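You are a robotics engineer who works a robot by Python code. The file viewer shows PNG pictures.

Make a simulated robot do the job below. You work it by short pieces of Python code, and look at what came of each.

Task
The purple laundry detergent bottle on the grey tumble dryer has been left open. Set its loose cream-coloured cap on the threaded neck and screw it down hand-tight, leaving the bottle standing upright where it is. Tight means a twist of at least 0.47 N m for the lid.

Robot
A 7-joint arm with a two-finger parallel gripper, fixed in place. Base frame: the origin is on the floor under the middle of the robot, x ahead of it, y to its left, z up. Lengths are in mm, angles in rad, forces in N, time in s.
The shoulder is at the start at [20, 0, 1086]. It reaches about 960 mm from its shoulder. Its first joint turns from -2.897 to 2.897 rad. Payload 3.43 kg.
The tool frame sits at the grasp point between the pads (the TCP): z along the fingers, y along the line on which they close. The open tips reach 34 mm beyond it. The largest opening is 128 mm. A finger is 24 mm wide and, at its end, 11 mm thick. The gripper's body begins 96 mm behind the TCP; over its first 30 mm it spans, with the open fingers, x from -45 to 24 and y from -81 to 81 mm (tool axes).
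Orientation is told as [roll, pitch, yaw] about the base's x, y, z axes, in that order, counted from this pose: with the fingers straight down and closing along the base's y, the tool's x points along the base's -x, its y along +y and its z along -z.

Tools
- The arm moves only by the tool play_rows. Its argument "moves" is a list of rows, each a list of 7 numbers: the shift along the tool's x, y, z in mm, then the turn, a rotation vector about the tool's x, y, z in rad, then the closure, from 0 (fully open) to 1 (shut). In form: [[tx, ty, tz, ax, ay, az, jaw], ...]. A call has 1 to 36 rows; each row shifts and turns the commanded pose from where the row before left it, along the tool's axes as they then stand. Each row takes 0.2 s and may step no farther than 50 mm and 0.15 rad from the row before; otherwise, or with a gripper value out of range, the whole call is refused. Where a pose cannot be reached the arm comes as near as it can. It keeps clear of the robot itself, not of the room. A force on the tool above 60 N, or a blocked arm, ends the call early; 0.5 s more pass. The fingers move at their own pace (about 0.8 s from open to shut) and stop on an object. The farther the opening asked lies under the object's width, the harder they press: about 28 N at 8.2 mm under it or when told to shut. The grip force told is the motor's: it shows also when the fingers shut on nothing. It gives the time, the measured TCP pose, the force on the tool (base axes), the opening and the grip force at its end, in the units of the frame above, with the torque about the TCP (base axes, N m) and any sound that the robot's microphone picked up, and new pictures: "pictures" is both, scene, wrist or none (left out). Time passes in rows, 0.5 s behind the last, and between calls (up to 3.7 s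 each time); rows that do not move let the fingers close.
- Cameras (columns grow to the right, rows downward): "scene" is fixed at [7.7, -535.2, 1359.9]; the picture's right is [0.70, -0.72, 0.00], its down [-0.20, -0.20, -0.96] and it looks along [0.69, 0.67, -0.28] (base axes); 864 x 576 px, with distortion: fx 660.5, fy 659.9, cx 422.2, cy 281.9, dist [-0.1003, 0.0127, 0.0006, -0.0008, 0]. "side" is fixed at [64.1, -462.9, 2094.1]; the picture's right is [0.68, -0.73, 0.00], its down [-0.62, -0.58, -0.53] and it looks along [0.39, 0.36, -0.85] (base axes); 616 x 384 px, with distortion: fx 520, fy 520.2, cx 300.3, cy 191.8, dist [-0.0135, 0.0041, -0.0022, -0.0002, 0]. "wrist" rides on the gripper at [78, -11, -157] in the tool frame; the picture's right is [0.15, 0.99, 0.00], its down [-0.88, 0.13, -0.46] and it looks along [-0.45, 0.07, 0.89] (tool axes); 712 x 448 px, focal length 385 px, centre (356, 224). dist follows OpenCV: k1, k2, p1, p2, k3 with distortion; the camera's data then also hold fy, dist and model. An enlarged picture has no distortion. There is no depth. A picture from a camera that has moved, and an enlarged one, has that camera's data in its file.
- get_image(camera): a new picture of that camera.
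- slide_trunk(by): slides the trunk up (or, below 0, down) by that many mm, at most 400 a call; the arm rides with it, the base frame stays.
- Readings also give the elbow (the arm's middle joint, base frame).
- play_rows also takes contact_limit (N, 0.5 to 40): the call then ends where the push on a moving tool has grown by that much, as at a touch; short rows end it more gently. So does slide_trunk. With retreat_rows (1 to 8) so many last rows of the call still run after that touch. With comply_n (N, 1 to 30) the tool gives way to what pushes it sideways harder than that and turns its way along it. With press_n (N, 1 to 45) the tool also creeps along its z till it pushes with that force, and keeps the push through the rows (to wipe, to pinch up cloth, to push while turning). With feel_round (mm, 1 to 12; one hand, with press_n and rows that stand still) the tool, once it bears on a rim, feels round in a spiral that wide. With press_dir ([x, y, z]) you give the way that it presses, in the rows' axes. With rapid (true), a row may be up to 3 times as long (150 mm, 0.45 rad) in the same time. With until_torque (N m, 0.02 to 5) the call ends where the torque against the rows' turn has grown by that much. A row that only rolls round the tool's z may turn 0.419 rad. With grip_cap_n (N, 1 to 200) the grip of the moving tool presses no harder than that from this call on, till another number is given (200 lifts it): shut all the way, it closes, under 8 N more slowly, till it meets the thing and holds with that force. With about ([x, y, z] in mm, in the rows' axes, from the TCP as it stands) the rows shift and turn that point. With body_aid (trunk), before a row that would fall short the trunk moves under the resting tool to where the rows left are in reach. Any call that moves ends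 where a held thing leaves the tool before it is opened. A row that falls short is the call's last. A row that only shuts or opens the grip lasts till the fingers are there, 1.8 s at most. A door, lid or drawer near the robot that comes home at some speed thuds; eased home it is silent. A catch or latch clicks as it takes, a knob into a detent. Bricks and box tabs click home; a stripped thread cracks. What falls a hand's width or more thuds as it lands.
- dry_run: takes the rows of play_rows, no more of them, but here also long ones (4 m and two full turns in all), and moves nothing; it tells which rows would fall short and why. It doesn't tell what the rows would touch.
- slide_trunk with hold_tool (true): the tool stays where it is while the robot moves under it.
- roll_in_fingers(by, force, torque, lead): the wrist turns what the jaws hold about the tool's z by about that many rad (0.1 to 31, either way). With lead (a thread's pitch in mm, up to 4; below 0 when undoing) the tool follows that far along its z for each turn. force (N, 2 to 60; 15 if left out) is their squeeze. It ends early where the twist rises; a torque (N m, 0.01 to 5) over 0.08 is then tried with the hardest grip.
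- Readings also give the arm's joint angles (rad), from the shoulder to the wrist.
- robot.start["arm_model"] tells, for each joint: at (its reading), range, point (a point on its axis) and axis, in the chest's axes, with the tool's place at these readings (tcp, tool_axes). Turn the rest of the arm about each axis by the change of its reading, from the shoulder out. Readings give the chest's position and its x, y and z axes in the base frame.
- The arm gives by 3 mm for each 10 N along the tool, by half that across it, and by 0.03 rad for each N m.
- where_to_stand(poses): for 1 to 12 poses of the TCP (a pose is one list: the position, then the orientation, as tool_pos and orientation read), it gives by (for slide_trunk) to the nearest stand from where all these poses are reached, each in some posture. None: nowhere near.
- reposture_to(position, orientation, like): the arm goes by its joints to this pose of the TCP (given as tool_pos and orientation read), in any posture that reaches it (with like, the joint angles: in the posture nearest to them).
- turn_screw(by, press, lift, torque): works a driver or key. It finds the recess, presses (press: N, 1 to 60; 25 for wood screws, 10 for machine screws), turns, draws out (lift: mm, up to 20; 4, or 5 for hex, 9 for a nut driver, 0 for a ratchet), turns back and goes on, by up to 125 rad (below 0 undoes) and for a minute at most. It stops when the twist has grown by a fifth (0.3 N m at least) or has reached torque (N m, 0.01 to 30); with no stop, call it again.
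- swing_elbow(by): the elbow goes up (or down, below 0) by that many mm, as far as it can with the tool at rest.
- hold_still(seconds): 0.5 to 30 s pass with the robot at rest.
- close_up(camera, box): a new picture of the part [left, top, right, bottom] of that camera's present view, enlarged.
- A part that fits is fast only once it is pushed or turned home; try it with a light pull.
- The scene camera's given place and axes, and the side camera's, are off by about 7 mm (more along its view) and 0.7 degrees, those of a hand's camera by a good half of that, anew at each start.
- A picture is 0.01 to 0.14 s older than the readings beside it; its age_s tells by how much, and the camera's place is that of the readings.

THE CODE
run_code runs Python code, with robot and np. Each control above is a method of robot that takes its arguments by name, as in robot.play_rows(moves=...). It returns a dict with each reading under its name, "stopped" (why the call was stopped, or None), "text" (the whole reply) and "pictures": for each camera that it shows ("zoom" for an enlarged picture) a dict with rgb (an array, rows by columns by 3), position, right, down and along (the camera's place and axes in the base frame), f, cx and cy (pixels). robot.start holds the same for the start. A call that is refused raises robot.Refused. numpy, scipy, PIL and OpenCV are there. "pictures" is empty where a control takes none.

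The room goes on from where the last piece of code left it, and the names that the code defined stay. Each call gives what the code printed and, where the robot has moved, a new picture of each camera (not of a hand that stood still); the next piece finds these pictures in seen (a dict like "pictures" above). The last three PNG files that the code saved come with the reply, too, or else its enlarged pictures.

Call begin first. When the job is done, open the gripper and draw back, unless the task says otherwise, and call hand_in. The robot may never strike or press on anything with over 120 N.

Request:
begin()

```text
The code runs in /workdir/runs/start0.
time_s: 0.0
tool_pos: [387.0, 172.9, 1332.8]
orientation: [0.0, -0.001, 0.001]
ft_force: [0.5, -0.2, 0.7]
torque: [-0.01, -0.01, 0.0]
gripper_width: 128.4
finger_force: 0.1
joint angles: [-0.396, 0.136, 0.054, 1.11, -0.007, 1.895, 0.447]
elbow: [94.7, 36.1, 1438.0]
trunk travel left (down, up): [-150.0, 174.0]
chest position: [-0.3, 0.4, 1085.2]
chest axes: [[1.0, 0.0004, 0.0], [-0.0004, 1.0, 0.0], [0.0, 0.0, 1.0]]
at 0 s; pictures: scene, wrist, side
```

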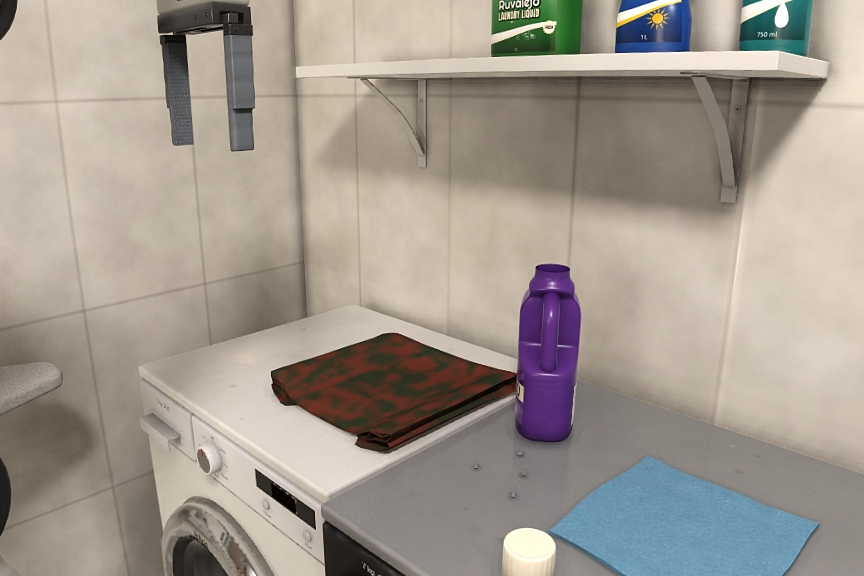

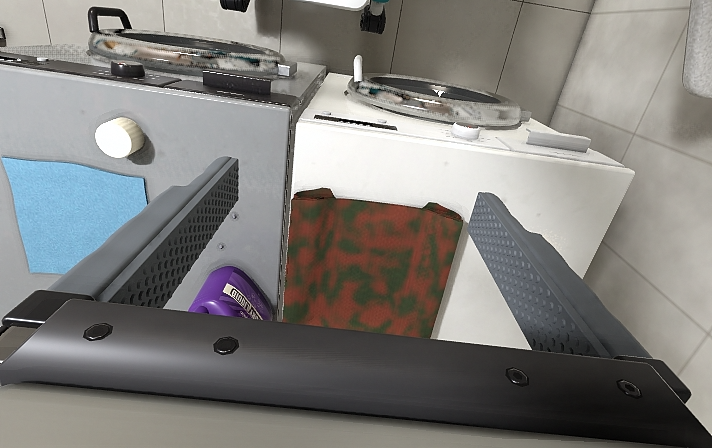

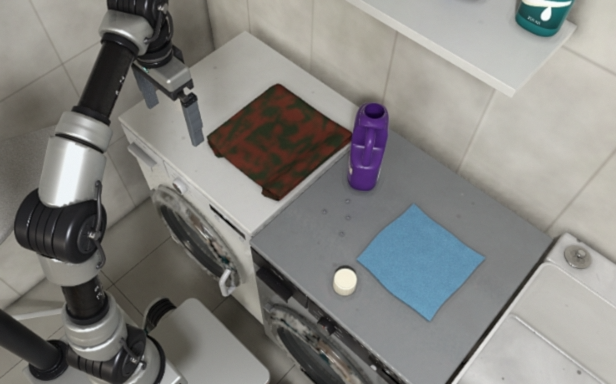

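```python
import json
print(robot.start.keys())
for k,v in robot.start.items():
    if k not in('pictures','text'): print(k, v)
for c,p in robot.start['pictures'].items():
    print(c, {k:v for k,v in p.items() if k!='rgb'})
from PIL import Image
a=robot.close_up(camera='scene', box=[470,240,630,460])
print({k:v for k,v in a['pictures']['zoom'].items() if k!='rgb'})
b=robot.close_up(camera='scene', box=[470,500,590,576])
c=robot.close_up(camera='side', box=[300,80,460,320])
```

```text
dict_keys(['stopped', 'text', 'time_s', 'tool_pos', 'orientation', 'ft_force', 'torque', 'gripper_width', 'finger_force', 'joint angles', 'elbow', 'trunk travel left (down, up)', 'chest position', 'chest axes', 'pictures', 'arm_model'])
stopped None
time_s 0.0
tool_pos [387.0, 172.9, 1332.8]
orientation [0.0, -0.001, 0.001]
ft_force [0.5, -0.2, 0.7]
torque [-0.01, -0.01, 0.0]
gripper_width 128.4
finger_force 0.1
joint angles [-0.396, 0.136, 0.054, 1.11, -0.007, 1.895, 0.447]
elbow [94.7, 36.1, 1438.0]
trunk travel left (down, up) [-150.0, 174.0]
chest position [-0.3, 0.4, 1085.2]
chest axes [[1.0, 0.0004, 0.0], [-0.0004, 1.0, 0.0], [0.0, 0.0, 1.0]]
arm_model {'at': [-0.39584, 0.13666, 0.05393, 1.11038, -0.00768, 1.89473, 0.44611], 'range': [[-2.86234, 2.86234], [-1.46608, 2.05949], [-2.56563, 2.56563], [0.03491, 2.56563], [-2.86234, 2.86234], [-2.00713, 2.00713], [-3.00197, 3.00197]], 'point': [[20.0, 0.0, -150.0], [20.0, 0.0, 0.0], [33.6, 5.7, 107.0], [97.4, 34.4, 351.7], [182.9, 75.1, 421.5], [386.4, 172.6, 497.3], [386.4, 172.6, 427.3]], 'axis': [[0.0, 0.0, -1.0], [-0.3856, 0.9227, 0.0], [0.1257, 0.0525, 0.9907], [-0.4342, 0.9008, 0.0073], [0.8549, 0.4095, 0.3184], [-0.432, 0.9019, 0.0], [0.0, 0.0, -1.0]], 'slides': [False, False, False, False, False, False, False], 'tcp': [386.4, 172.6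, 246.3], 'tool_axes': [[-1.0, -0.0006, 0.0], [-0.0006, 1.0, 0.0], [0.0, 0.0, -1.0]]}
scene {'position': array([   7.7, -535.2, 1359.9]), 'right': array([ 0.6987, -0.7154,  0.    ]), 'down': array([-0.2035, -0.1988, -0.9587]), 'along': array([ 0.6858,  0.6698, -0.2845]), 'f': 660.5, 'cx': 422.2, 'cy': 281.9, 'fy': 659.9, 'dist': array([-0.1003,  0.0127,  0.0006, -0.0008,  0.    ]), 'model': 'radial', 'age_s': 0.029}
wrist {'position': array([ 307.7,  162.1, 1489.6]), 'right': array([-0.1491,  0.9888, -0.    ]), 'down': array([0.88  , 0.1327, 0.4561]), 'along': array([ 0.451 ,  0.068 , -0.8899]), 'f': 384.8, 'cx': 356.0, 'cy': 224.0, 'age_s': 0.027}
side {'position': array([  64.1, -462.9, 2094.1]), 'right': array([ 0.6828, -0.7306,  0.    ]), 'down': array([-0.6181, -0.5777, -0.5331]), 'along': array([ 0.3895,  0.364 , -0.8461]), 'f': 520.0, 'cx': 300.3, 'cy': 191.8, 'fy': 520.2, 'dist': array([-0.0135,  0.0041, -0.0022, -0.0002,  0.    ]), 'model': 'radial', 'age_s': 0.023}
{'position': array([   7.7, -535.2, 1359.9]), 'right': array([ 0.6987, -0.7154,  0.    ]), 'down': array([-0.2035, -0.1988, -0.9587]), 'along': array([ 0.6858,  0.6698, -0.2845]), 'f': 1699.2, 'cx': 98.1, 'cy': 109.2, 'age_s': 0.029}
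at 0 s; pictures: 002_zoom.png, 003_zoom.png, 004_zoom.png
```

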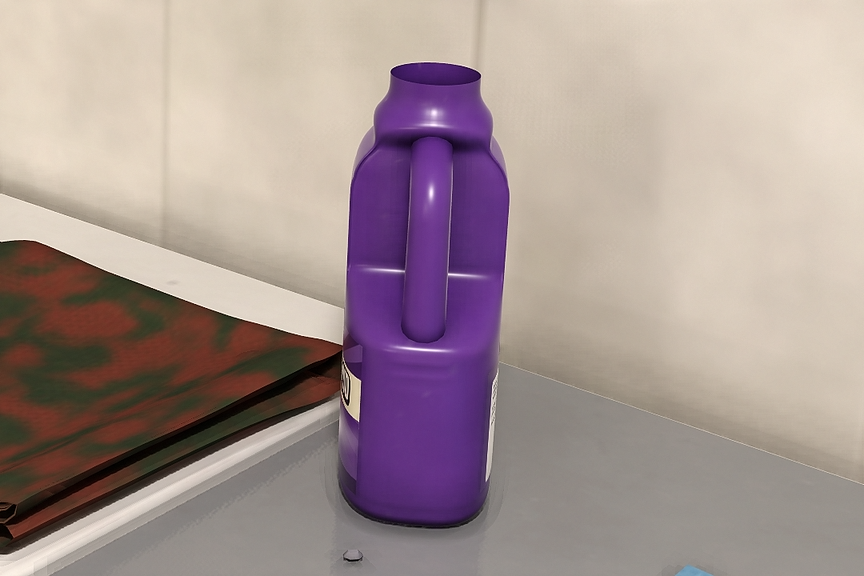

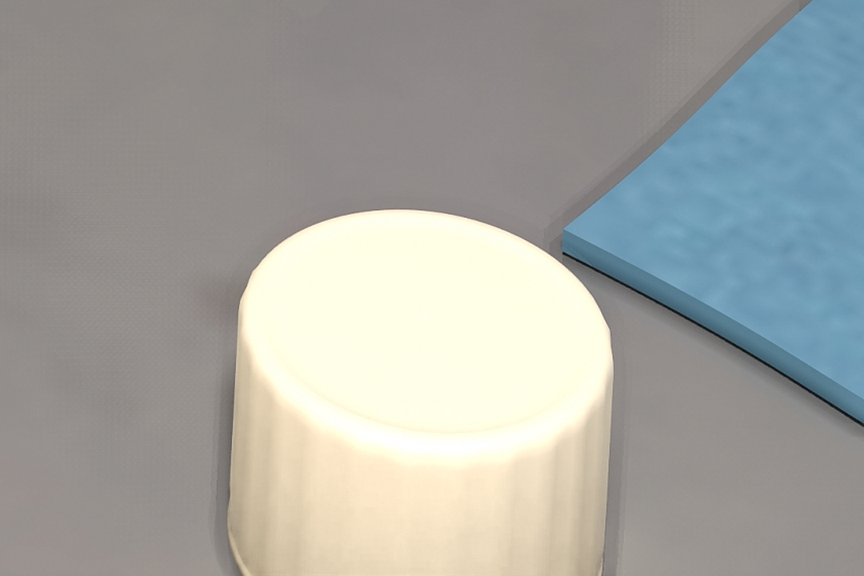

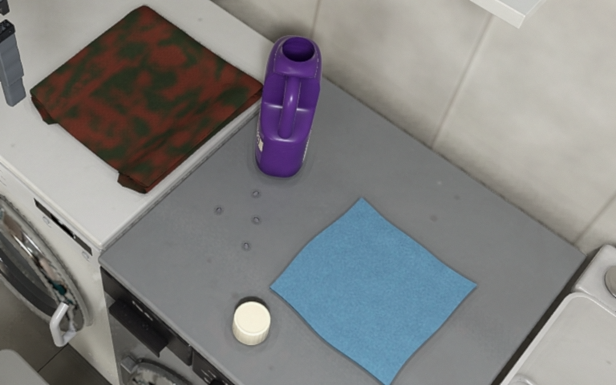

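```python
import cv2
from scipy.spatial.transform import Rotation as Rot
np.set_printoptions(precision=3, suppress=True)
def Kmat(p): return np.array([[p['f'],0,p['cx']],[0,p.get('fy',p['f']),p['cy']],[0,0,1.]])
def Rcam(p):
    M=np.array([p['right'],p['down'],p['along']],float).T
    u,s,vt=np.linalg.svd(M); return u@vt
def ray(p,u,v):
    d=p.get('dist',None)
    if d is not None:
        x,y=cv2.undistortPoints(np.array([[[u,v]]],float),Kmat(p),np.array(d,float))[0,0]
    else: x,y=(u-p['cx'])/p['f'],(v-p['cy'])/p['f']
    r=Rcam(p)@np.array([x,y,1]); return np.array(p['position'],float), r/np.linalg.norm(r)
def proj(p,X):
    X=np.atleast_2d(X).astype(float)
    Xc=(X-p['position'])@Rcam(p)
    d=p.get('dist',np.zeros(5))
    return cv2.projectPoints(Xc,np.zeros(3),np.zeros(3),Kmat(p),np.array(d,float))[0][:,0]
def tri(rays):
    A=np.zeros((3,3));b=np.zeros(3)
    for o,d in rays:
        M=np.eye(3)-np.outer(d,d);A+=M;b+=M@o
    X=np.linalg.solve(A,b)
    return X,[round(float(np.linalg.norm(np.cross(X-o,d))),1) for o,d in rays]
def onz(p,u,v,z):
    o,d=ray(p,u,v); return o+d*(z-o[2])/d[2]
S=robot.start['pictures']
print('neck',tri([ray(S['scene'],552.5,268.5),ray(S['side'],374,110.5)]))
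print('cap top',tri([ray(S['scene'],529.5,543),ray(S['side'],345,278),ray(S['wrist'],113,140)]))
print('cloth corner',tri([ray(S['scene'],551,531),ray(S['side'],357.5,258.5),ray(S['wrist'],145,178)]))
print('cloth corner2',tri([ray(S['scene'],648,456),ray(S['side'],414,203.5)]))
print('shelf corner',tri([ray(S['scene'],779,52),ray(S['side'],512,92)]))
print('drop',tri([ray(S['scene'],520.5,454),ray(S['side'],348,201.5),ray(S['wrist'],222,246)]))
print('dryer corner',tri([ray(S['scene'],324,505),ray(S['side'],251,238)]))
```

```text
neck (array([ 826.759,   -6.532, 1097.529]), [2.2, 2.2])
cap top (array([ 519.696, -197.387,  880.831]), [2.2, 6.6, 4.9])
cloth corner (array([ 598.269, -175.612,  840.274]), [2.8, 5.5, 3.4])
cloth corner2 (array([ 825.068, -189.127,  852.313]), [3.0, 3.0])
shelf corner (array([ 794.736, -301.874, 1404.17 ]), [3.1, 3.1])
drop (array([717.734, -41.486, 840.181]), [2.7, 7.4, 5.5])
dryer corner (array([445.875,  75.4  , 833.107]), [1.3, 1.3])
at 0 s; pictures: none, as the robot has not moved
```

```python
for uv in [(350,0),(430,46),(512,92),(577,22)]:
    print(uv,onz(S['side'],*uv,1404))
for uv in [(251,238),(553,237),(246,31),(120,118),(450,384)]:
    print(uv,onz(S['side'],*uv,845))
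a=robot.close_up(camera='side', box=[330,0,616,180])
b=robot.close_up(camera='scene', box=[280,0,864,220])
c=robot.close_up(camera='side', box=[40,0,260,160])
```

```text
(350, 0) [ 789.197   75.701 1404.   ]
(430, 46) [ 790.257 -122.685 1404.   ]
(512, 92) [ 793.849 -298.919 1404.   ]
(577, 22) [1046.046 -295.943 1404.   ]
(251, 238) [441.246  71.078 845.   ]
(553, 237) [ 999.095 -523.167  845.   ]
(246, 31) [997.393 671.278 845.   ]
(120, 118) [453.326 670.956 845.   ]
(450, 384) [ 491.472 -537.1    845.   ]
at 0 s; pictures: 005_zoom.png, 006_zoom.png, 007_zoom.png
```

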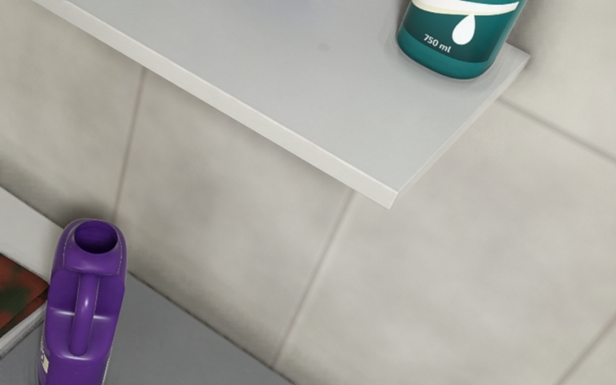

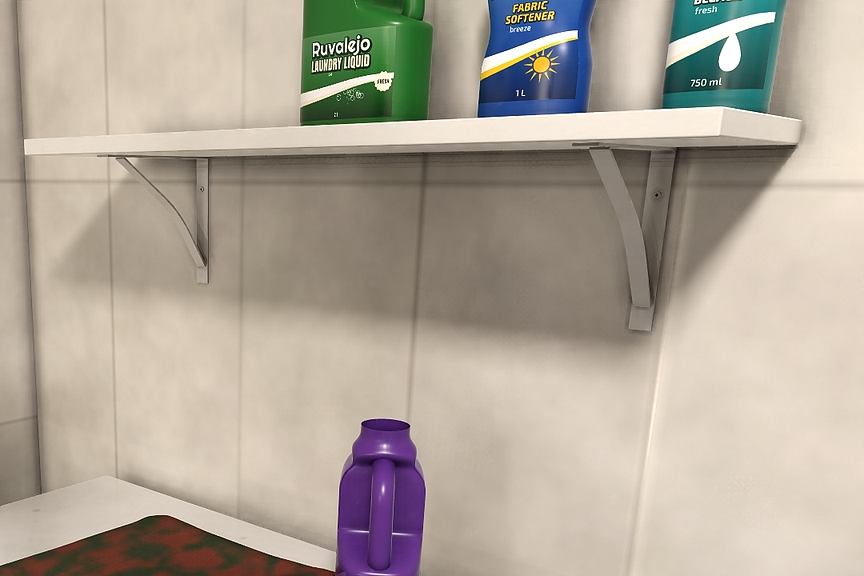

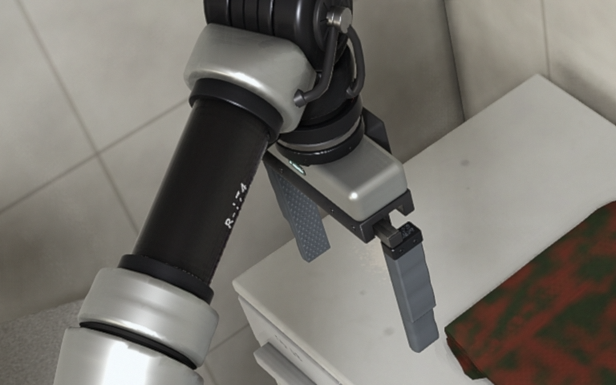

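```python
R0=np.diag([-1.,1,-1])
def Rof(o): return Rot.from_euler('xyz',o).as_matrix()@R0
def oof(R): return Rot.from_matrix(R@R0.T).as_euler('xyz')
def Rty(th,yaw): return Rof([0,-np.radians(th),np.radians(yaw)])
last=robot.start
def upd(r):
    global last
    last=r; return r
def pose(): return np.array(last['tool_pos'],float), Rof(last['orientation'])
def rows_between(p0,Ra,p1,Rb,jaw,step=30,astep=0.1):
    rv=Rot.from_matrix(Ra.T@Rb).as_rotvec()
    n=max(1,int(np.ceil(max(np.linalg.norm(p1-p0)/step,np.linalg.norm(rv)/astep))))
    rows=[];R=Ra.copy()
    for i in range(n):
        rows.append([*(R.T@((p1-p0)/n)),*(rv/n),jaw]); R=R@Rot.from_rotvec(rv/n).as_matrix()
    return [[float(x) for x in r] for r in rows]
def show(r):
    print({k:r.get(k) for k in ['time_s','stopped','tool_pos','orientation','ft_force','torque','gripper_width','finger_force','joint angles']})
def goto(p1,Rb,jaw,step=30,astep=0.1,quiet=False,**kw):
    p0,Ra=pose()
    rows=rows_between(p0,Ra,np.array(p1,float),Rb,jaw,step,astep)
    for i in range(0,len(rows),36):
        r=upd(robot.play_rows(moves=rows[i:i+36],**kw))
        if r['stopped']: break
    if not quiet: show(r)
    return r
p0,Ra=pose()
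N=np.array([827,-6.5,1115.])
for th in (50,):
    rows=rows_between(p0,Ra,np.array([650,-6,1200.]),Rty(th,0),0,200,0.5)
    print(robot.dry_run(moves=rows)['text'])
    for yaw in (-45,-35,0,35,45):
        R=Rty(th,yaw); P=N-R[:,2]*15
        print(yaw, robot.where_to_stand(poses=[[*map(float,P),*map(float,oof(R))]])['text'])
    R=Rty(th,-20); P=np.array([520,-197,868.])-R[:,2]*15
    print(robot.where_to_stand(poses=[[*map(float,P),*map(float,oof(R))]])['text'])
```

```text
every row is in reach
-45 by: None
-35 by: 100.0
0 by: 100.0
35 by: 100.0
45 by: None
by: 0.0
at 0 s; pictures: scene, wrist, side
```

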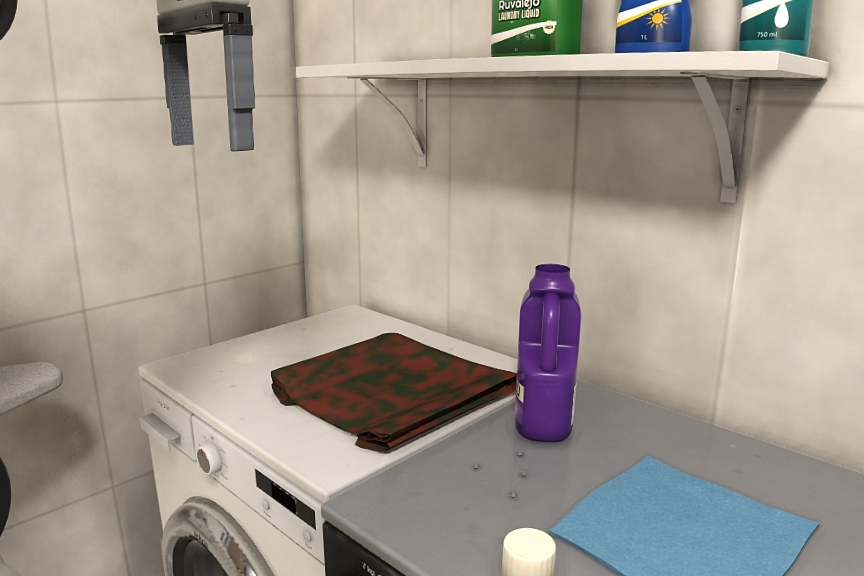

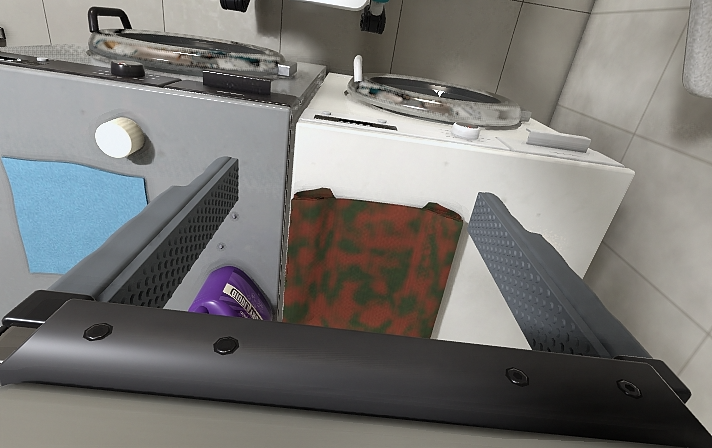

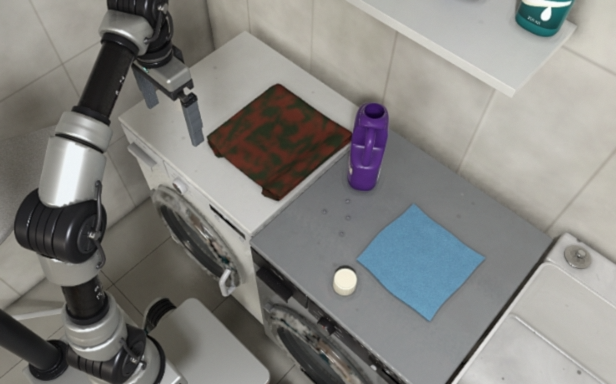

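```python
r=goto([650,-6,1170],Rty(50,0),0,step=25,astep=0.07)
print(r['text'])
```

```text
{'time_s': 3.6, 'stopped': None, 'tool_pos': [647.6, -6.6, 1168.3], 'orientation': [0.0, -0.869, 0.002], 'ft_force': [-0.3, 0.2, 0.3], 'torque': [0.0, 0.0, -0.01], 'gripper_width': 128.4, 'finger_force': 0.0, 'joint angles': [-0.058, 0.18, -0.084, 1.791, 0.106, 0.304, -0.108]}
time_s: 3.6
tool_pos: [647.6, -6.6, 1168.3]
orientation: [0.0, -0.869, 0.002]
ft_force: [-0.3, 0.2, 0.3]
torque: [0.0, 0.0, -0.01]
gripper_width: 128.4
finger_force: 0.0
joint angles: [-0.058, 0.18, -0.084, 1.791, 0.106, 0.304, -0.108]
elbow: [122.3, 1.3, 1433.5]
joints allow a turn about the tool's z of: [4.014, -3.84]
trunk travel left (down, up): [-150.0, 174.0]
chest position: [-0.3, 0.4, 1085.2]
chest axes: [[1.0, 0.0, 0.0], [0.0, 1.0, 0.0], [0.0, 0.0, 1.0]]
at 4 s; pictures: scene, wrist, side
```

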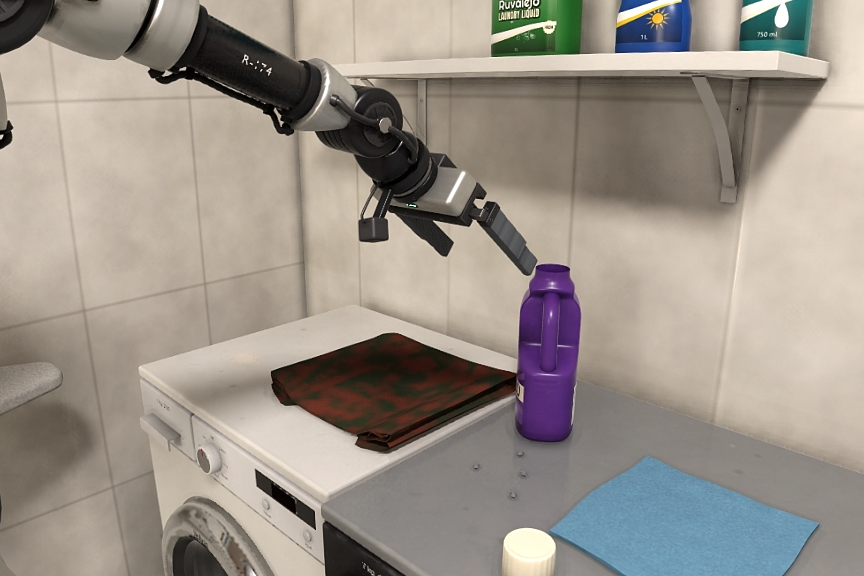

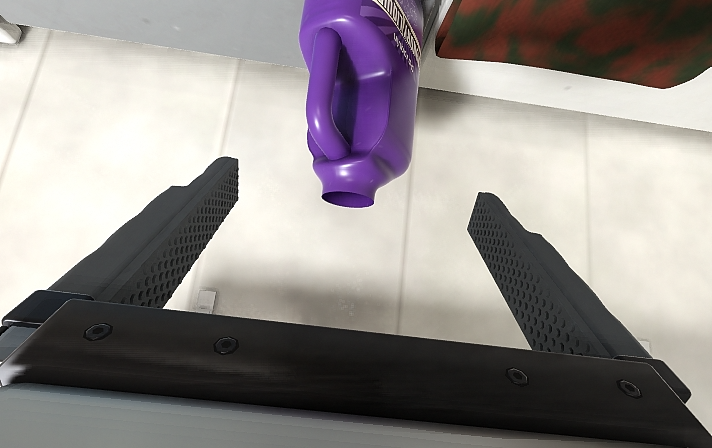

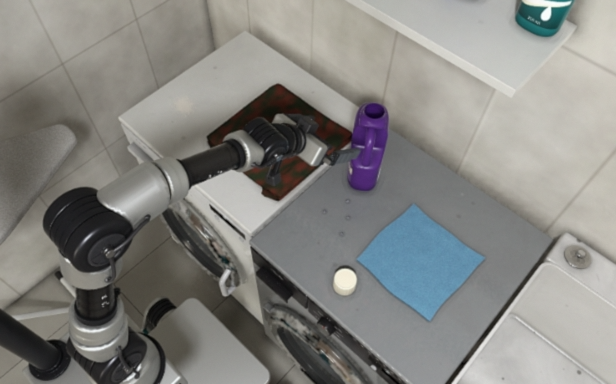

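```python
views=[]
def zoomat(cam,X,half=60,aspect=None):
    p=robot.get_image(camera=cam)['pictures'][cam]
    u,v=proj(p,X)[0]
    H,W=p['rgb'].shape[:2]
    hv=half*H/W
    box=[int(round(u-half)),int(round(v-hv)),int(round(u+half)),int(round(v+hv))]
    box=[max(0,box[0]),max(0,box[1]),min(W,box[2]),min(H,box[3])]
    z=robot.close_up(camera=cam,box=box)
    zz=z['pictures']['zoom']
    return dict(full=p,zoom=zz,tcp=pose()[0],R=pose()[1])
Ntop=np.array([827,-6.5,1097.])
upd(robot.hold_still(seconds=0.5)); show(last)
views.append(zoomat('wrist',Ntop,70))
for yaw in (-35,35):
    R=Rty(50,yaw); h=np.array([np.cos(np.radians(yaw)),np.sin(np.radians(yaw)),0])
    goto(Ntop-h*140+[0,0,70],R,0,step=20,astep=0.06)
    upd(robot.hold_still(seconds=0.5)); show(last)
    views.append(zoomat('wrist',Ntop,70))
```

```text
{'time_s': 4.2, 'stopped': None, 'tool_pos': [647.5, -6.7, 1168.6], 'orientation': [0.0, -0.869, 0.002], 'ft_force': [0.3, 0.4, 0.0], 'torque': [-0.02, 0.02, 0.02], 'gripper_width': 128.4, 'finger_force': 0.1, 'joint angles': [-0.058, 0.18, -0.084, 1.791, 0.105, 0.304, -0.106]}
{'time_s': 6.9, 'stopped': None, 'tool_pos': [714.9, 73.6, 1167.9], 'orientation': [0.005, -0.874, -0.615], 'ft_force': [0.2, 0.1, -0.7], 'torque': [-0.04, 0.01, 0.0], 'gripper_width': 128.4, 'finger_force': 0.1, 'joint angles': [-0.714, 0.618, -0.637, 1.253, -0.407, 0.806, 1.094]}
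{'time_s': 7.4, 'stopped': None, 'tool_pos': [714.4, 73.2, 1167.9], 'orientation': [0.006, -0.874, -0.615], 'ft_force': [-0.2, 1.3, 0.5], 'torque': [-0.03, 0.0, -0.01], 'gripper_width': 128.4, 'finger_force': 0.1, 'joint angles': [-0.716, 0.616, -0.639, 1.257, -0.408, 0.805, 1.096]}
{'time_s': 12.1, 'stopped': None, 'tool_pos': [712.0, -85.6, 1167.7], 'orientation': [-0.011, -0.87, 0.613], 'ft_force': [-1.1, 0.2, -0.2], 'torque': [0.02, 0.03, 0.01], 'gripper_width': 128.4, 'finger_force': 0.1, 'joint angles': [0.745, 0.625, 0.658, 1.251, 0.386, 0.813, -1.094]}
{'time_s': 12.6, 'stopped': None, 'tool_pos': [712.1, -86.1, 1167.9], 'orientation': [-0.009, -0.87, 0.613], 'ft_force': [0.2, 0.4, -0.2], 'torque': [0.01, -0.01, -0.01], 'gripper_width': 128.4, 'finger_force': 0.1, 'joint angles': [0.747, 0.625, 0.658, 1.251, 0.386, 0.813, -1.094]}
at 13 s; pictures: scene, wrist, side, 020_zoom.png, 024_zoom.png, 028_zoom.png
```

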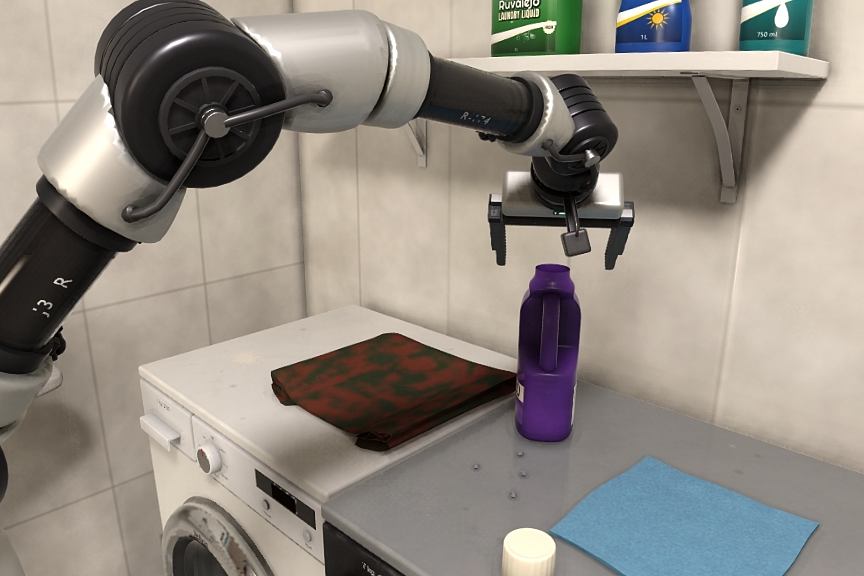

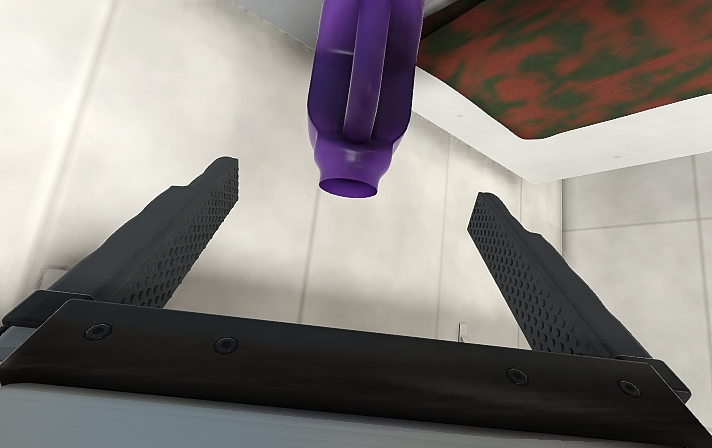

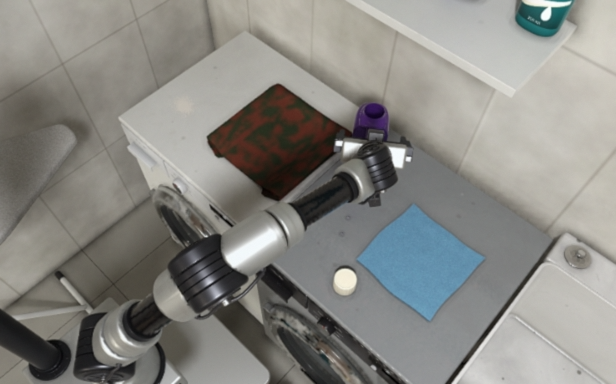

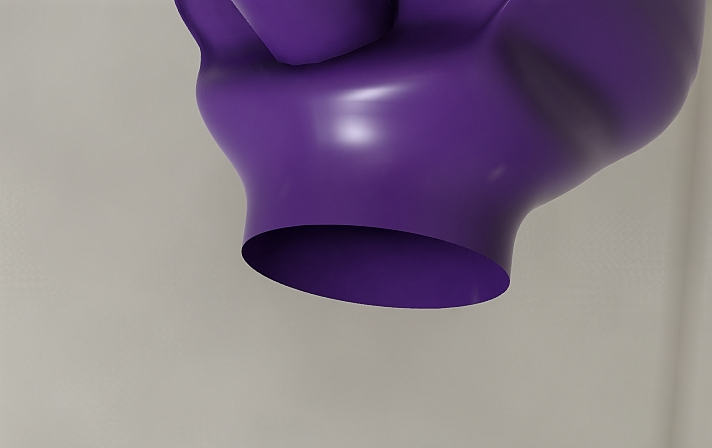

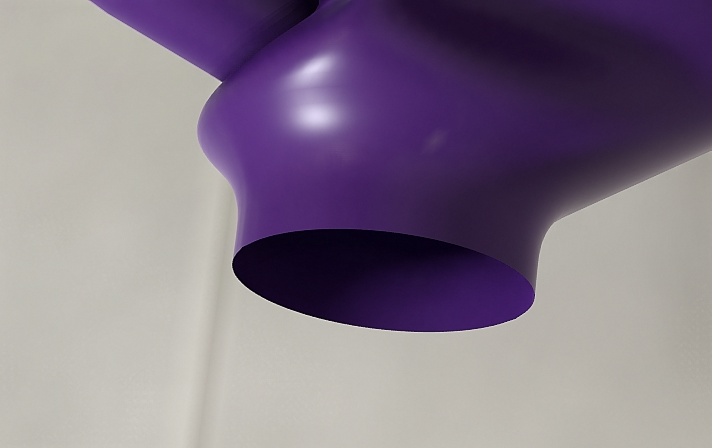

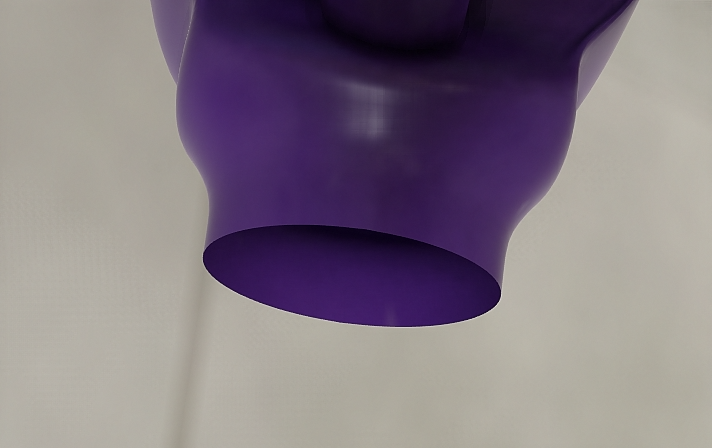

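```python
def hvec(yaw): return np.array([np.cos(np.radians(yaw)),np.sin(np.radians(yaw)),0])
for th,yaw,back,up,half in [(50,30,45,65,90),(50,0,45,65,90),(50,-30,45,65,90),(70,-20,110,70,80),(35,0,190,60,70)]:
    R=Rty(th,yaw)
    goto(Ntop-hvec(yaw)*back+[0,0,up],R,0,step=20,astep=0.06,quiet=True)
    upd(robot.hold_still(seconds=0.7)); show(last)
    views.append(zoomat('wrist',Ntop,half))
ims=[v['zoom']['rgb'] for v in views[3:]]
ims=[cv2.resize(i,(356,224)) for i in ims]+[np.zeros((224,356,3),np.uint8)]
Image.fromarray(np.vstack([np.hstack(ims[:3]),np.hstack(ims[3:6])])).save('m.png')
```

```text
{'time_s': 14.7, 'stopped': None, 'tool_pos': [787.5, -28.0, 1162.0], 'orientation': [0.01, -0.873, 0.521], 'ft_force': [0.4, 0.0, 0.0], 'torque': [0.0, 0.02, -0.03], 'gripper_width': 128.4, 'finger_force': 0.0, 'joint angles': [0.459, 0.761, 0.52, 0.99, 0.267, 0.778, -0.846]}
{'time_s': 17.8, 'stopped': None, 'tool_pos': [780.9, -6.5, 1162.6], 'orientation': [-0.002, -0.874, -0.004], 'ft_force': [-0.4, 0.4, 1.1], 'torque': [0.0, -0.01, 0.06], 'gripper_width': 128.4, 'finger_force': 0.1, 'joint angles': [-0.003, 0.557, -0.023, 1.26, 0.037, 0.45, -0.031]}
{'time_s': 20.9, 'stopped': None, 'tool_pos': [789.2, 16.4, 1161.1], 'orientation': [0.004, -0.87, -0.524], 'ft_force': [0.4, -0.1, 0.0], 'torque': [0.0, -0.02, 0.03], 'gripper_width': 128.4, 'finger_force': 0.1, 'joint angles': [-0.463, 0.763, -0.576, 1.005, -0.182, 0.747, 0.782]}
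{'time_s': 23.6, 'stopped': None, 'tool_pos': [723.9, 30.7, 1166.4], 'orientation': [-0.002, -1.223, -0.348], 'ft_force': [0.1, -0.2, 1.0], 'torque': [-0.02, 0.02, 0.01], 'gripper_width': 128.4, 'finger_force': 0.1, 'joint angles': [-1.047, 0.737, -1.204, 1.702, -0.421, 0.016, 1.154]}
{'time_s': 27.3, 'stopped': None, 'tool_pos': [636.7, -6.4, 1157.4], 'orientation': [-0.006, -0.612, 0.006], 'ft_force': [0.9, 0.6, 0.7], 'torque': [-0.03, 0.03, 0.0], 'gripper_width': 128.4, 'finger_force': 0.1, 'joint angles': [-0.054, 0.257, -0.084, 1.595, 0.052, 0.679, -0.058]}
at 27 s; pictures: scene, wrist, side, m.png
```

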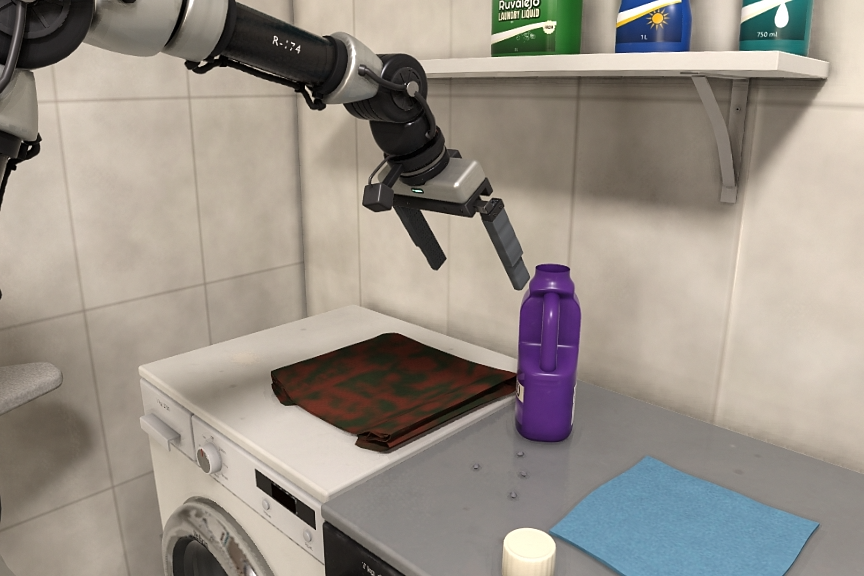

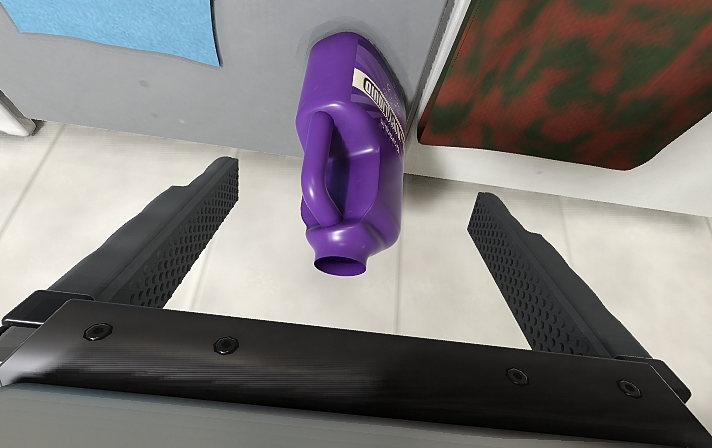

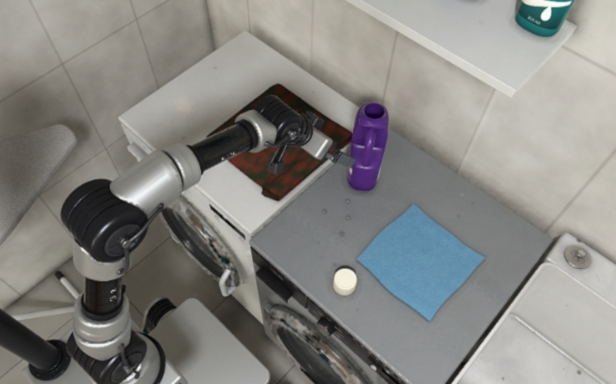

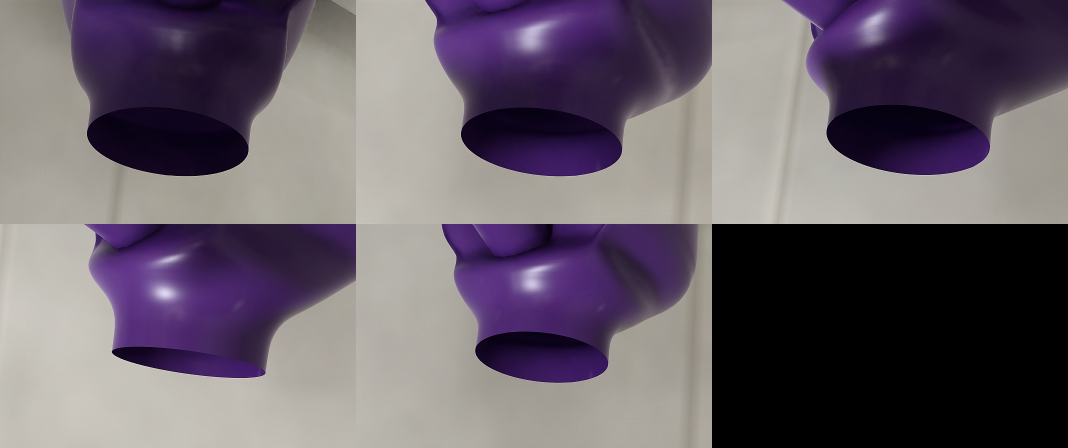

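```python
from scipy.optimize import least_squares
from scipy.ndimage import map_coordinates, gaussian_filter
def circ(C,r,n=120):
    a=np.linspace(0,2*np.pi,n,endpoint=False); return np.array(C)+r*np.c_[np.cos(a),np.sin(a),0*a]
def rim_edges(p,C,r,w,shift=(0,0)):
    g=gaussian_filter(np.log(p['rgb'].astype(float)+12),(0.8,0.8,0))
    uv=proj(p,circ(C,r))+shift
    t=np.roll(uv,-1,0)-np.roll(uv,1,0); t/=np.linalg.norm(t,axis=1)[:,None]; n=np.c_[t[:,1],-t[:,0]]
    s=np.arange(-w,w+.01,.25); out=[]
    for q,nn in zip(uv,n):
        pts=q+s[:,None]*nn
        v=np.stack([map_coordinates(g[...,c],[pts[:,1],pts[:,0]],order=1,mode='nearest') for c in range(3)],1)
        v=np.exp(v)
        d=np.linalg.norm(np.gradient(v,axis=0),axis=1); i=d.argmax()
        if 2<i<len(s)-3 and d[i]>1.0:
            lo,hi=max(0,i-5),min(len(s),i+6); ss=(d[lo:hi]**2*s[lo:hi]).sum()/(d[lo:hi]**2).sum()
            out.append(q+ss*nn)
    return np.array(out)
def ransac_ell(P):
    best=None; rng=np.random.default_rng(0)
    for k in range(300):
        e=cv2.fitEllipse(P[rng.choice(len(P),7,replace=False)].astype(np.float32))
        (cx,cy),(a,b),an=e
        if min(a,b)<5 or max(a,b)>600: continue
        c,s=np.cos(np.radians(an)),np.sin(np.radians(an))
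        x=(P[:,0]-cx)*c+(P[:,1]-cy)*s; y=-(P[:,0]-cx)*s+(P[:,1]-cy)*c
        F=(2*x/a)**2+(2*y/b)**2-1; G=np.hypot(8*x/a**2,8*y/b**2)+1e-9
        inl=np.abs(F/G)<1.0
        if best is None or inl.sum()>best.sum(): best=inl
    return P[best]
# initial guess
c0=[(376,266.5),(383.5,280),(352,276)]
X,e=tri([ray(v['zoom'],*c) for v,c in zip(views,c0)]); print(X,e)
for v in views:
    v['E']=ransac_ell(rim_edges(v['zoom'],X,25.5,22)); print(len(v['E']),cv2.fitEllipse(v['E'].astype(np.float32)))
def corr(p,R,x):
    q=dict(p); dR=R@Rot.from_rotvec(x[3:6]).as_matrix()@R.T
    q['position']=np.array(p['position'])+R@x[:3]
    for k in('right','down','along'): q[k]=dR@np.array(p[k])
    return q
def dist_to_poly(P,uv):
    A=uv;B=np.roll(uv,-1,0);D=B-A
    t=np.clip(((P[:,None]-A)*D).sum(2)/(D*D).sum(1),0,1)
    V=P[:,None]-(A+t[...,None]*D); d=np.linalg.norm(V,axis=2); i=d.argmin(1); k=np.arange(len(P))
    return d[k,i]*np.sign(D[i,0]*V[k,i,1]-D[i,1]*V[k,i,0])
def res(x,pri=True):
    out=[]
    for v in views:
        q=corr(v['zoom'],v['R'],x[4:10])
        out.append(dist_to_poly(v['E'],proj(q,circ(x[:3],x[3],180)))/np.sqrt(len(v['E']))*3)
    out.append(x[4:7]/3); out.append(x[7:10]/0.006)
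    return np.concatenate(out)
sol=least_squares(res,np.r_[X,25.5,np.zeros(6)],x_scale=np.r_[np.ones(7),np.ones(3)*.003])
print(sol.x, sol.x[7:]*57.3); print(np.sqrt(np.diag(np.linalg.inv(sol.jac.T@sol.jac))))
HE=sol.x[4:10].copy()
for v in views:
    q=corr(v['zoom'],v['R'],HE)
    s=least_squares(lambda c:dist_to_poly(v['E'],proj(q,circ(c,sol.x[3],180))),sol.x[:3])
    print(np.std(dist_to_poly(v['E'],proj(q,circ(sol.x[:3],sol.x[3],180)))).round(2), s.x, np.std(s.fun).round(2))
```

```text
[ 831.954   -2.327 1104.215] [1.1, 1.4, 0.5]
117 ((375.0315246582031, 266.14361572265625), (78.45540618896484, 270.98333740234375), 97.01943969726562)
110 ((382.918701171875, 280.0311279296875), (98.40397644042969, 305.36083984375), 96.61599731445312)
120 ((351.45458984375, 275.3704833984375), (95.77059173583984, 301.42181396484375), 97.51326751708984)
120 ((334.98541259765625, 282.8435974121094), (134.23585510253906, 326.0082092285156), 96.84336853027344)
120 ((370.57513427734375, 283.30767822265625), (133.7748260498047, 325.0663146972656), 96.64347839355469)
113 ((391.7314147949219, 279.2974548339844), (137.38938903808594, 329.43902587890625), 96.12850952148438)
118 ((376.457275390625, 276.23284912109375), (46.69853973388672, 311.4003601074219), 97.96227264404297)
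117 ((370.8447570800781, 265.8551025390625), (99.12716674804688, 268.2784423828125), 96.39221954345703)
[ 834.096   -4.474 1091.882   26.374   11.682    0.069   -1.749    0.005
    0.004    0.006] [0.291 0.228 0.325]
[0.103 0.152 1.134 0.068 0.905 0.309 0.394 0.001 0.001 0.001]
3.82 [ 835.202   -3.858 1090.708] 0.3
6.79 [ 834.023   -5.883 1092.931] 0.39
2.13 [ 834.028   -3.601 1091.798] 0.23
4.04 [ 834.197   -5.646 1092.526] 0.27
2.69 [ 833.741   -3.944 1091.631] 0.26
3.11 [ 833.902   -3.542 1091.729] 0.33
1.28 [ 836.52    -5.789 1091.391] 0.32
1.06 [ 833.093   -4.742 1092.089] 0.25
at 27 s; pictures: none, as the robot has not moved
```

```python
def res2(x,st,sr):
    out=[]
    for i,v in enumerate(views):
        n=x[10+6*i:16+6*i]
        q=corr(v['zoom'],v['R'],x[4:10]+n)
        out.append(dist_to_poly(v['E'],proj(q,circ(x[:3],x[3],180)))/np.sqrt(len(v['E']))*6)
        out.append(n[:3]/st); out.append(n[3:]/sr)
    out.append(x[4:7]/3); out.append(x[7:10]/0.006)
    return np.concatenate(out)
for st,sr in [(0.5,0.002),(1,0.004)]:
    x0=np.r_[sol.x,np.zeros(6*len(views))]
    sc=np.r_[np.ones(7),np.ones(3)*.003,np.tile([1,1,1,.003,.003,.003],len(views))]
    s2=least_squares(res2,x0,x_scale=sc,args=(st,sr),max_nfev=15)
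    print(s2.x[:10], s2.cost); print(np.sqrt(np.diag(np.linalg.inv(s2.jac.T@s2.jac)))[:10])
    print(s2.x[10:].reshape(-1,6)*[1,1,1,1000,1000,1000])
for v in views:
    print(v['R'].T@(v['zoom']['position']-v['tcp']), v['R'].T@v['zoom']['along'])
P,R=pose()
z1=robot.close_up(camera='wrist',box=[160,130,300,218])['pictures']['zoom']
z2=robot.close_up(camera='wrist',box=[430,170,570,258])['pictures']['zoom']
for z,sg,nm in((z1,-1,'a.png'),(z2,1,'b.png')):
    im=z['rgb'].copy()
    for he,col in((np.zeros(6),(255,0,0)),(HE,(0,255,0))):
        q=corr(z,R,he)
        pts=np.array([[12,sg*64.2,0],[12,sg*64.2,34],[-12,sg*64.2,34],[-12,sg*64.2,0]])@R.T+P
        cv2.polylines(im,[proj(q,pts).round().astype(np.int32)],False,col,1)
        pts=np.array([[12,sg*64.2,34],[12,sg*75.2,34],[12,sg*75.2,0]])@R.T+P
        cv2.polylines(im,[proj(q,pts).round().astype(np.int32)],False,col,1)
    Image.fromarray(im).save(nm)
```

```text
[ 834.232   -4.414 1100.837   26.076    4.255   -0.567   -3.222    0.003
    0.001    0.003] 12.954330098246194
[0.639 0.615 1.873 0.111 1.697 1.035 1.266 0.003 0.001 0.002]
[[-0.309 -0.265 -0.083  1.807 -1.107  0.281]
 [ 0.7    0.441  0.221 -1.421  1.698 -1.941]
 [-0.014 -0.404  0.058  1.915  0.347  0.986]
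 [ 0.344  0.568  0.04  -1.994  0.725 -0.897]
 [-0.05  -0.235 -0.267  0.347 -0.444  0.85 ]
 [-0.054 -0.272 -0.114  0.501 -0.59   0.904]
 [-0.31   0.213  0.038 -0.946 -0.354 -0.235]
 [-0.188 -0.063  0.016  0.083 -0.211  0.426]]
[ 834.53    -4.277 1101.811   26.001    2.986   -0.851   -2.718    0.001
    0.       0.002] 6.6180186694388174
[1.207 0.986 2.322 0.162 2.122 1.445 1.761 0.003 0.002 0.003]
[[-0.501 -0.301 -0.078  2.271 -0.744  0.097]
 [ 0.978  0.504  0.407 -1.175  0.823 -2.76 ]
 [-0.092 -0.524  0.104  2.33   0.482  1.465]
 [ 0.514  0.523 -0.041 -1.75   0.431 -0.971]
 [ 0.034 -0.239 -0.578 -0.037 -0.087  1.2  ]
 [ 0.149 -0.196 -0.355 -0.14  -0.591  1.121]
 [-0.332  0.26   0.245 -1.251  0.122  0.151]
 [-0.418 -0.121 -0.006  0.33  -0.217  0.695]]
[  77.895  -10.36  -157.045] [-0.451  0.07   0.89 ]
[  76.243  -12.229 -158.812] [-0.451  0.065  0.89 ]
[  78.71   -10.921 -158.028] [-0.45   0.067  0.89 ]
[  78.05   -13.213 -156.718] [-0.451  0.066  0.89 ]
[  78.536  -11.388 -155.22 ] [-0.453  0.069  0.889]
[  77.987  -11.163 -156.535] [-0.451  0.068  0.89 ]
[  78.455  -11.364 -157.705] [-0.451  0.065  0.89 ]
[  78.291  -12.217 -157.264] [-0.451  0.069  0.89 ]
at 27 s; pictures: a.png, b.png
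```

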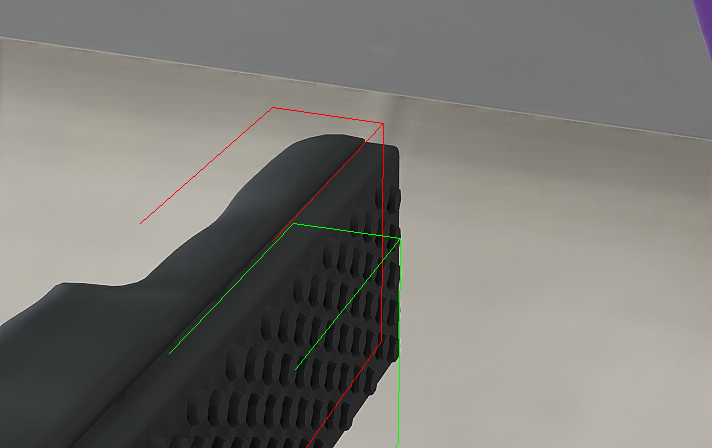

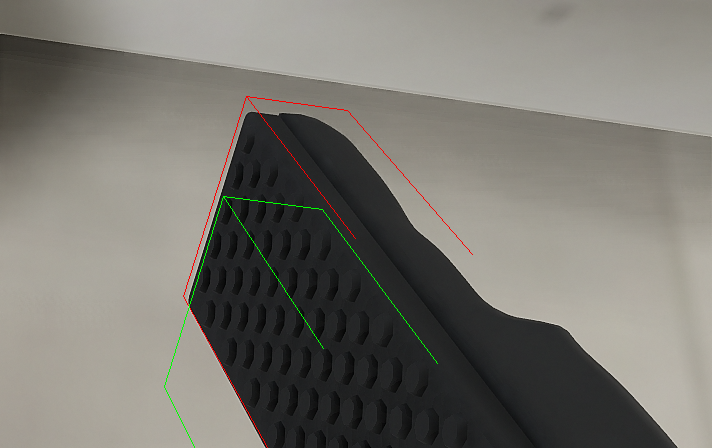

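```python
for i in range(3):
    r=upd(robot.hold_still(seconds=0.6)); 
    g=robot.get_image(camera='wrist'); p=g['pictures']['wrist']
    P,R=pose()
    print(r['tool_pos'],r['orientation'],p['position'],p['along'],R.T@(p['position']-P), R.T@p['right'], R.T@p['along'])
print(g.keys(), g['text'])
```

```text
[636.7, -6.4, 1157.4] [-0.006, -0.612, 0.006] [ 482.3  -18.6 1241.2] [ 0.88   0.069 -0.47 ] [  78.291  -12.217 -157.264] [ 0.149  0.989 -0.002] [-0.451  0.069  0.89 ]
[636.7, -6.4, 1157.4] [-0.006, -0.612, 0.006] [ 482.3  -18.6 1241.2] [ 0.88   0.069 -0.47 ] [  78.291  -12.217 -157.264] [ 0.148  0.989 -0.002] [-0.451  0.069  0.89 ]
[636.7, -6.4, 1157.4] [-0.006, -0.612, 0.006] [ 482.3  -18.6 1241.2] [ 0.88   0.069 -0.47 ] [  78.291  -12.217 -157.264] [ 0.149  0.989 -0.002] [-0.451  0.069  0.89 ]
dict_keys(['stopped', 'text', 'taken', 'pictures']) taken
at 29 s; pictures: scene, wrist, side
```

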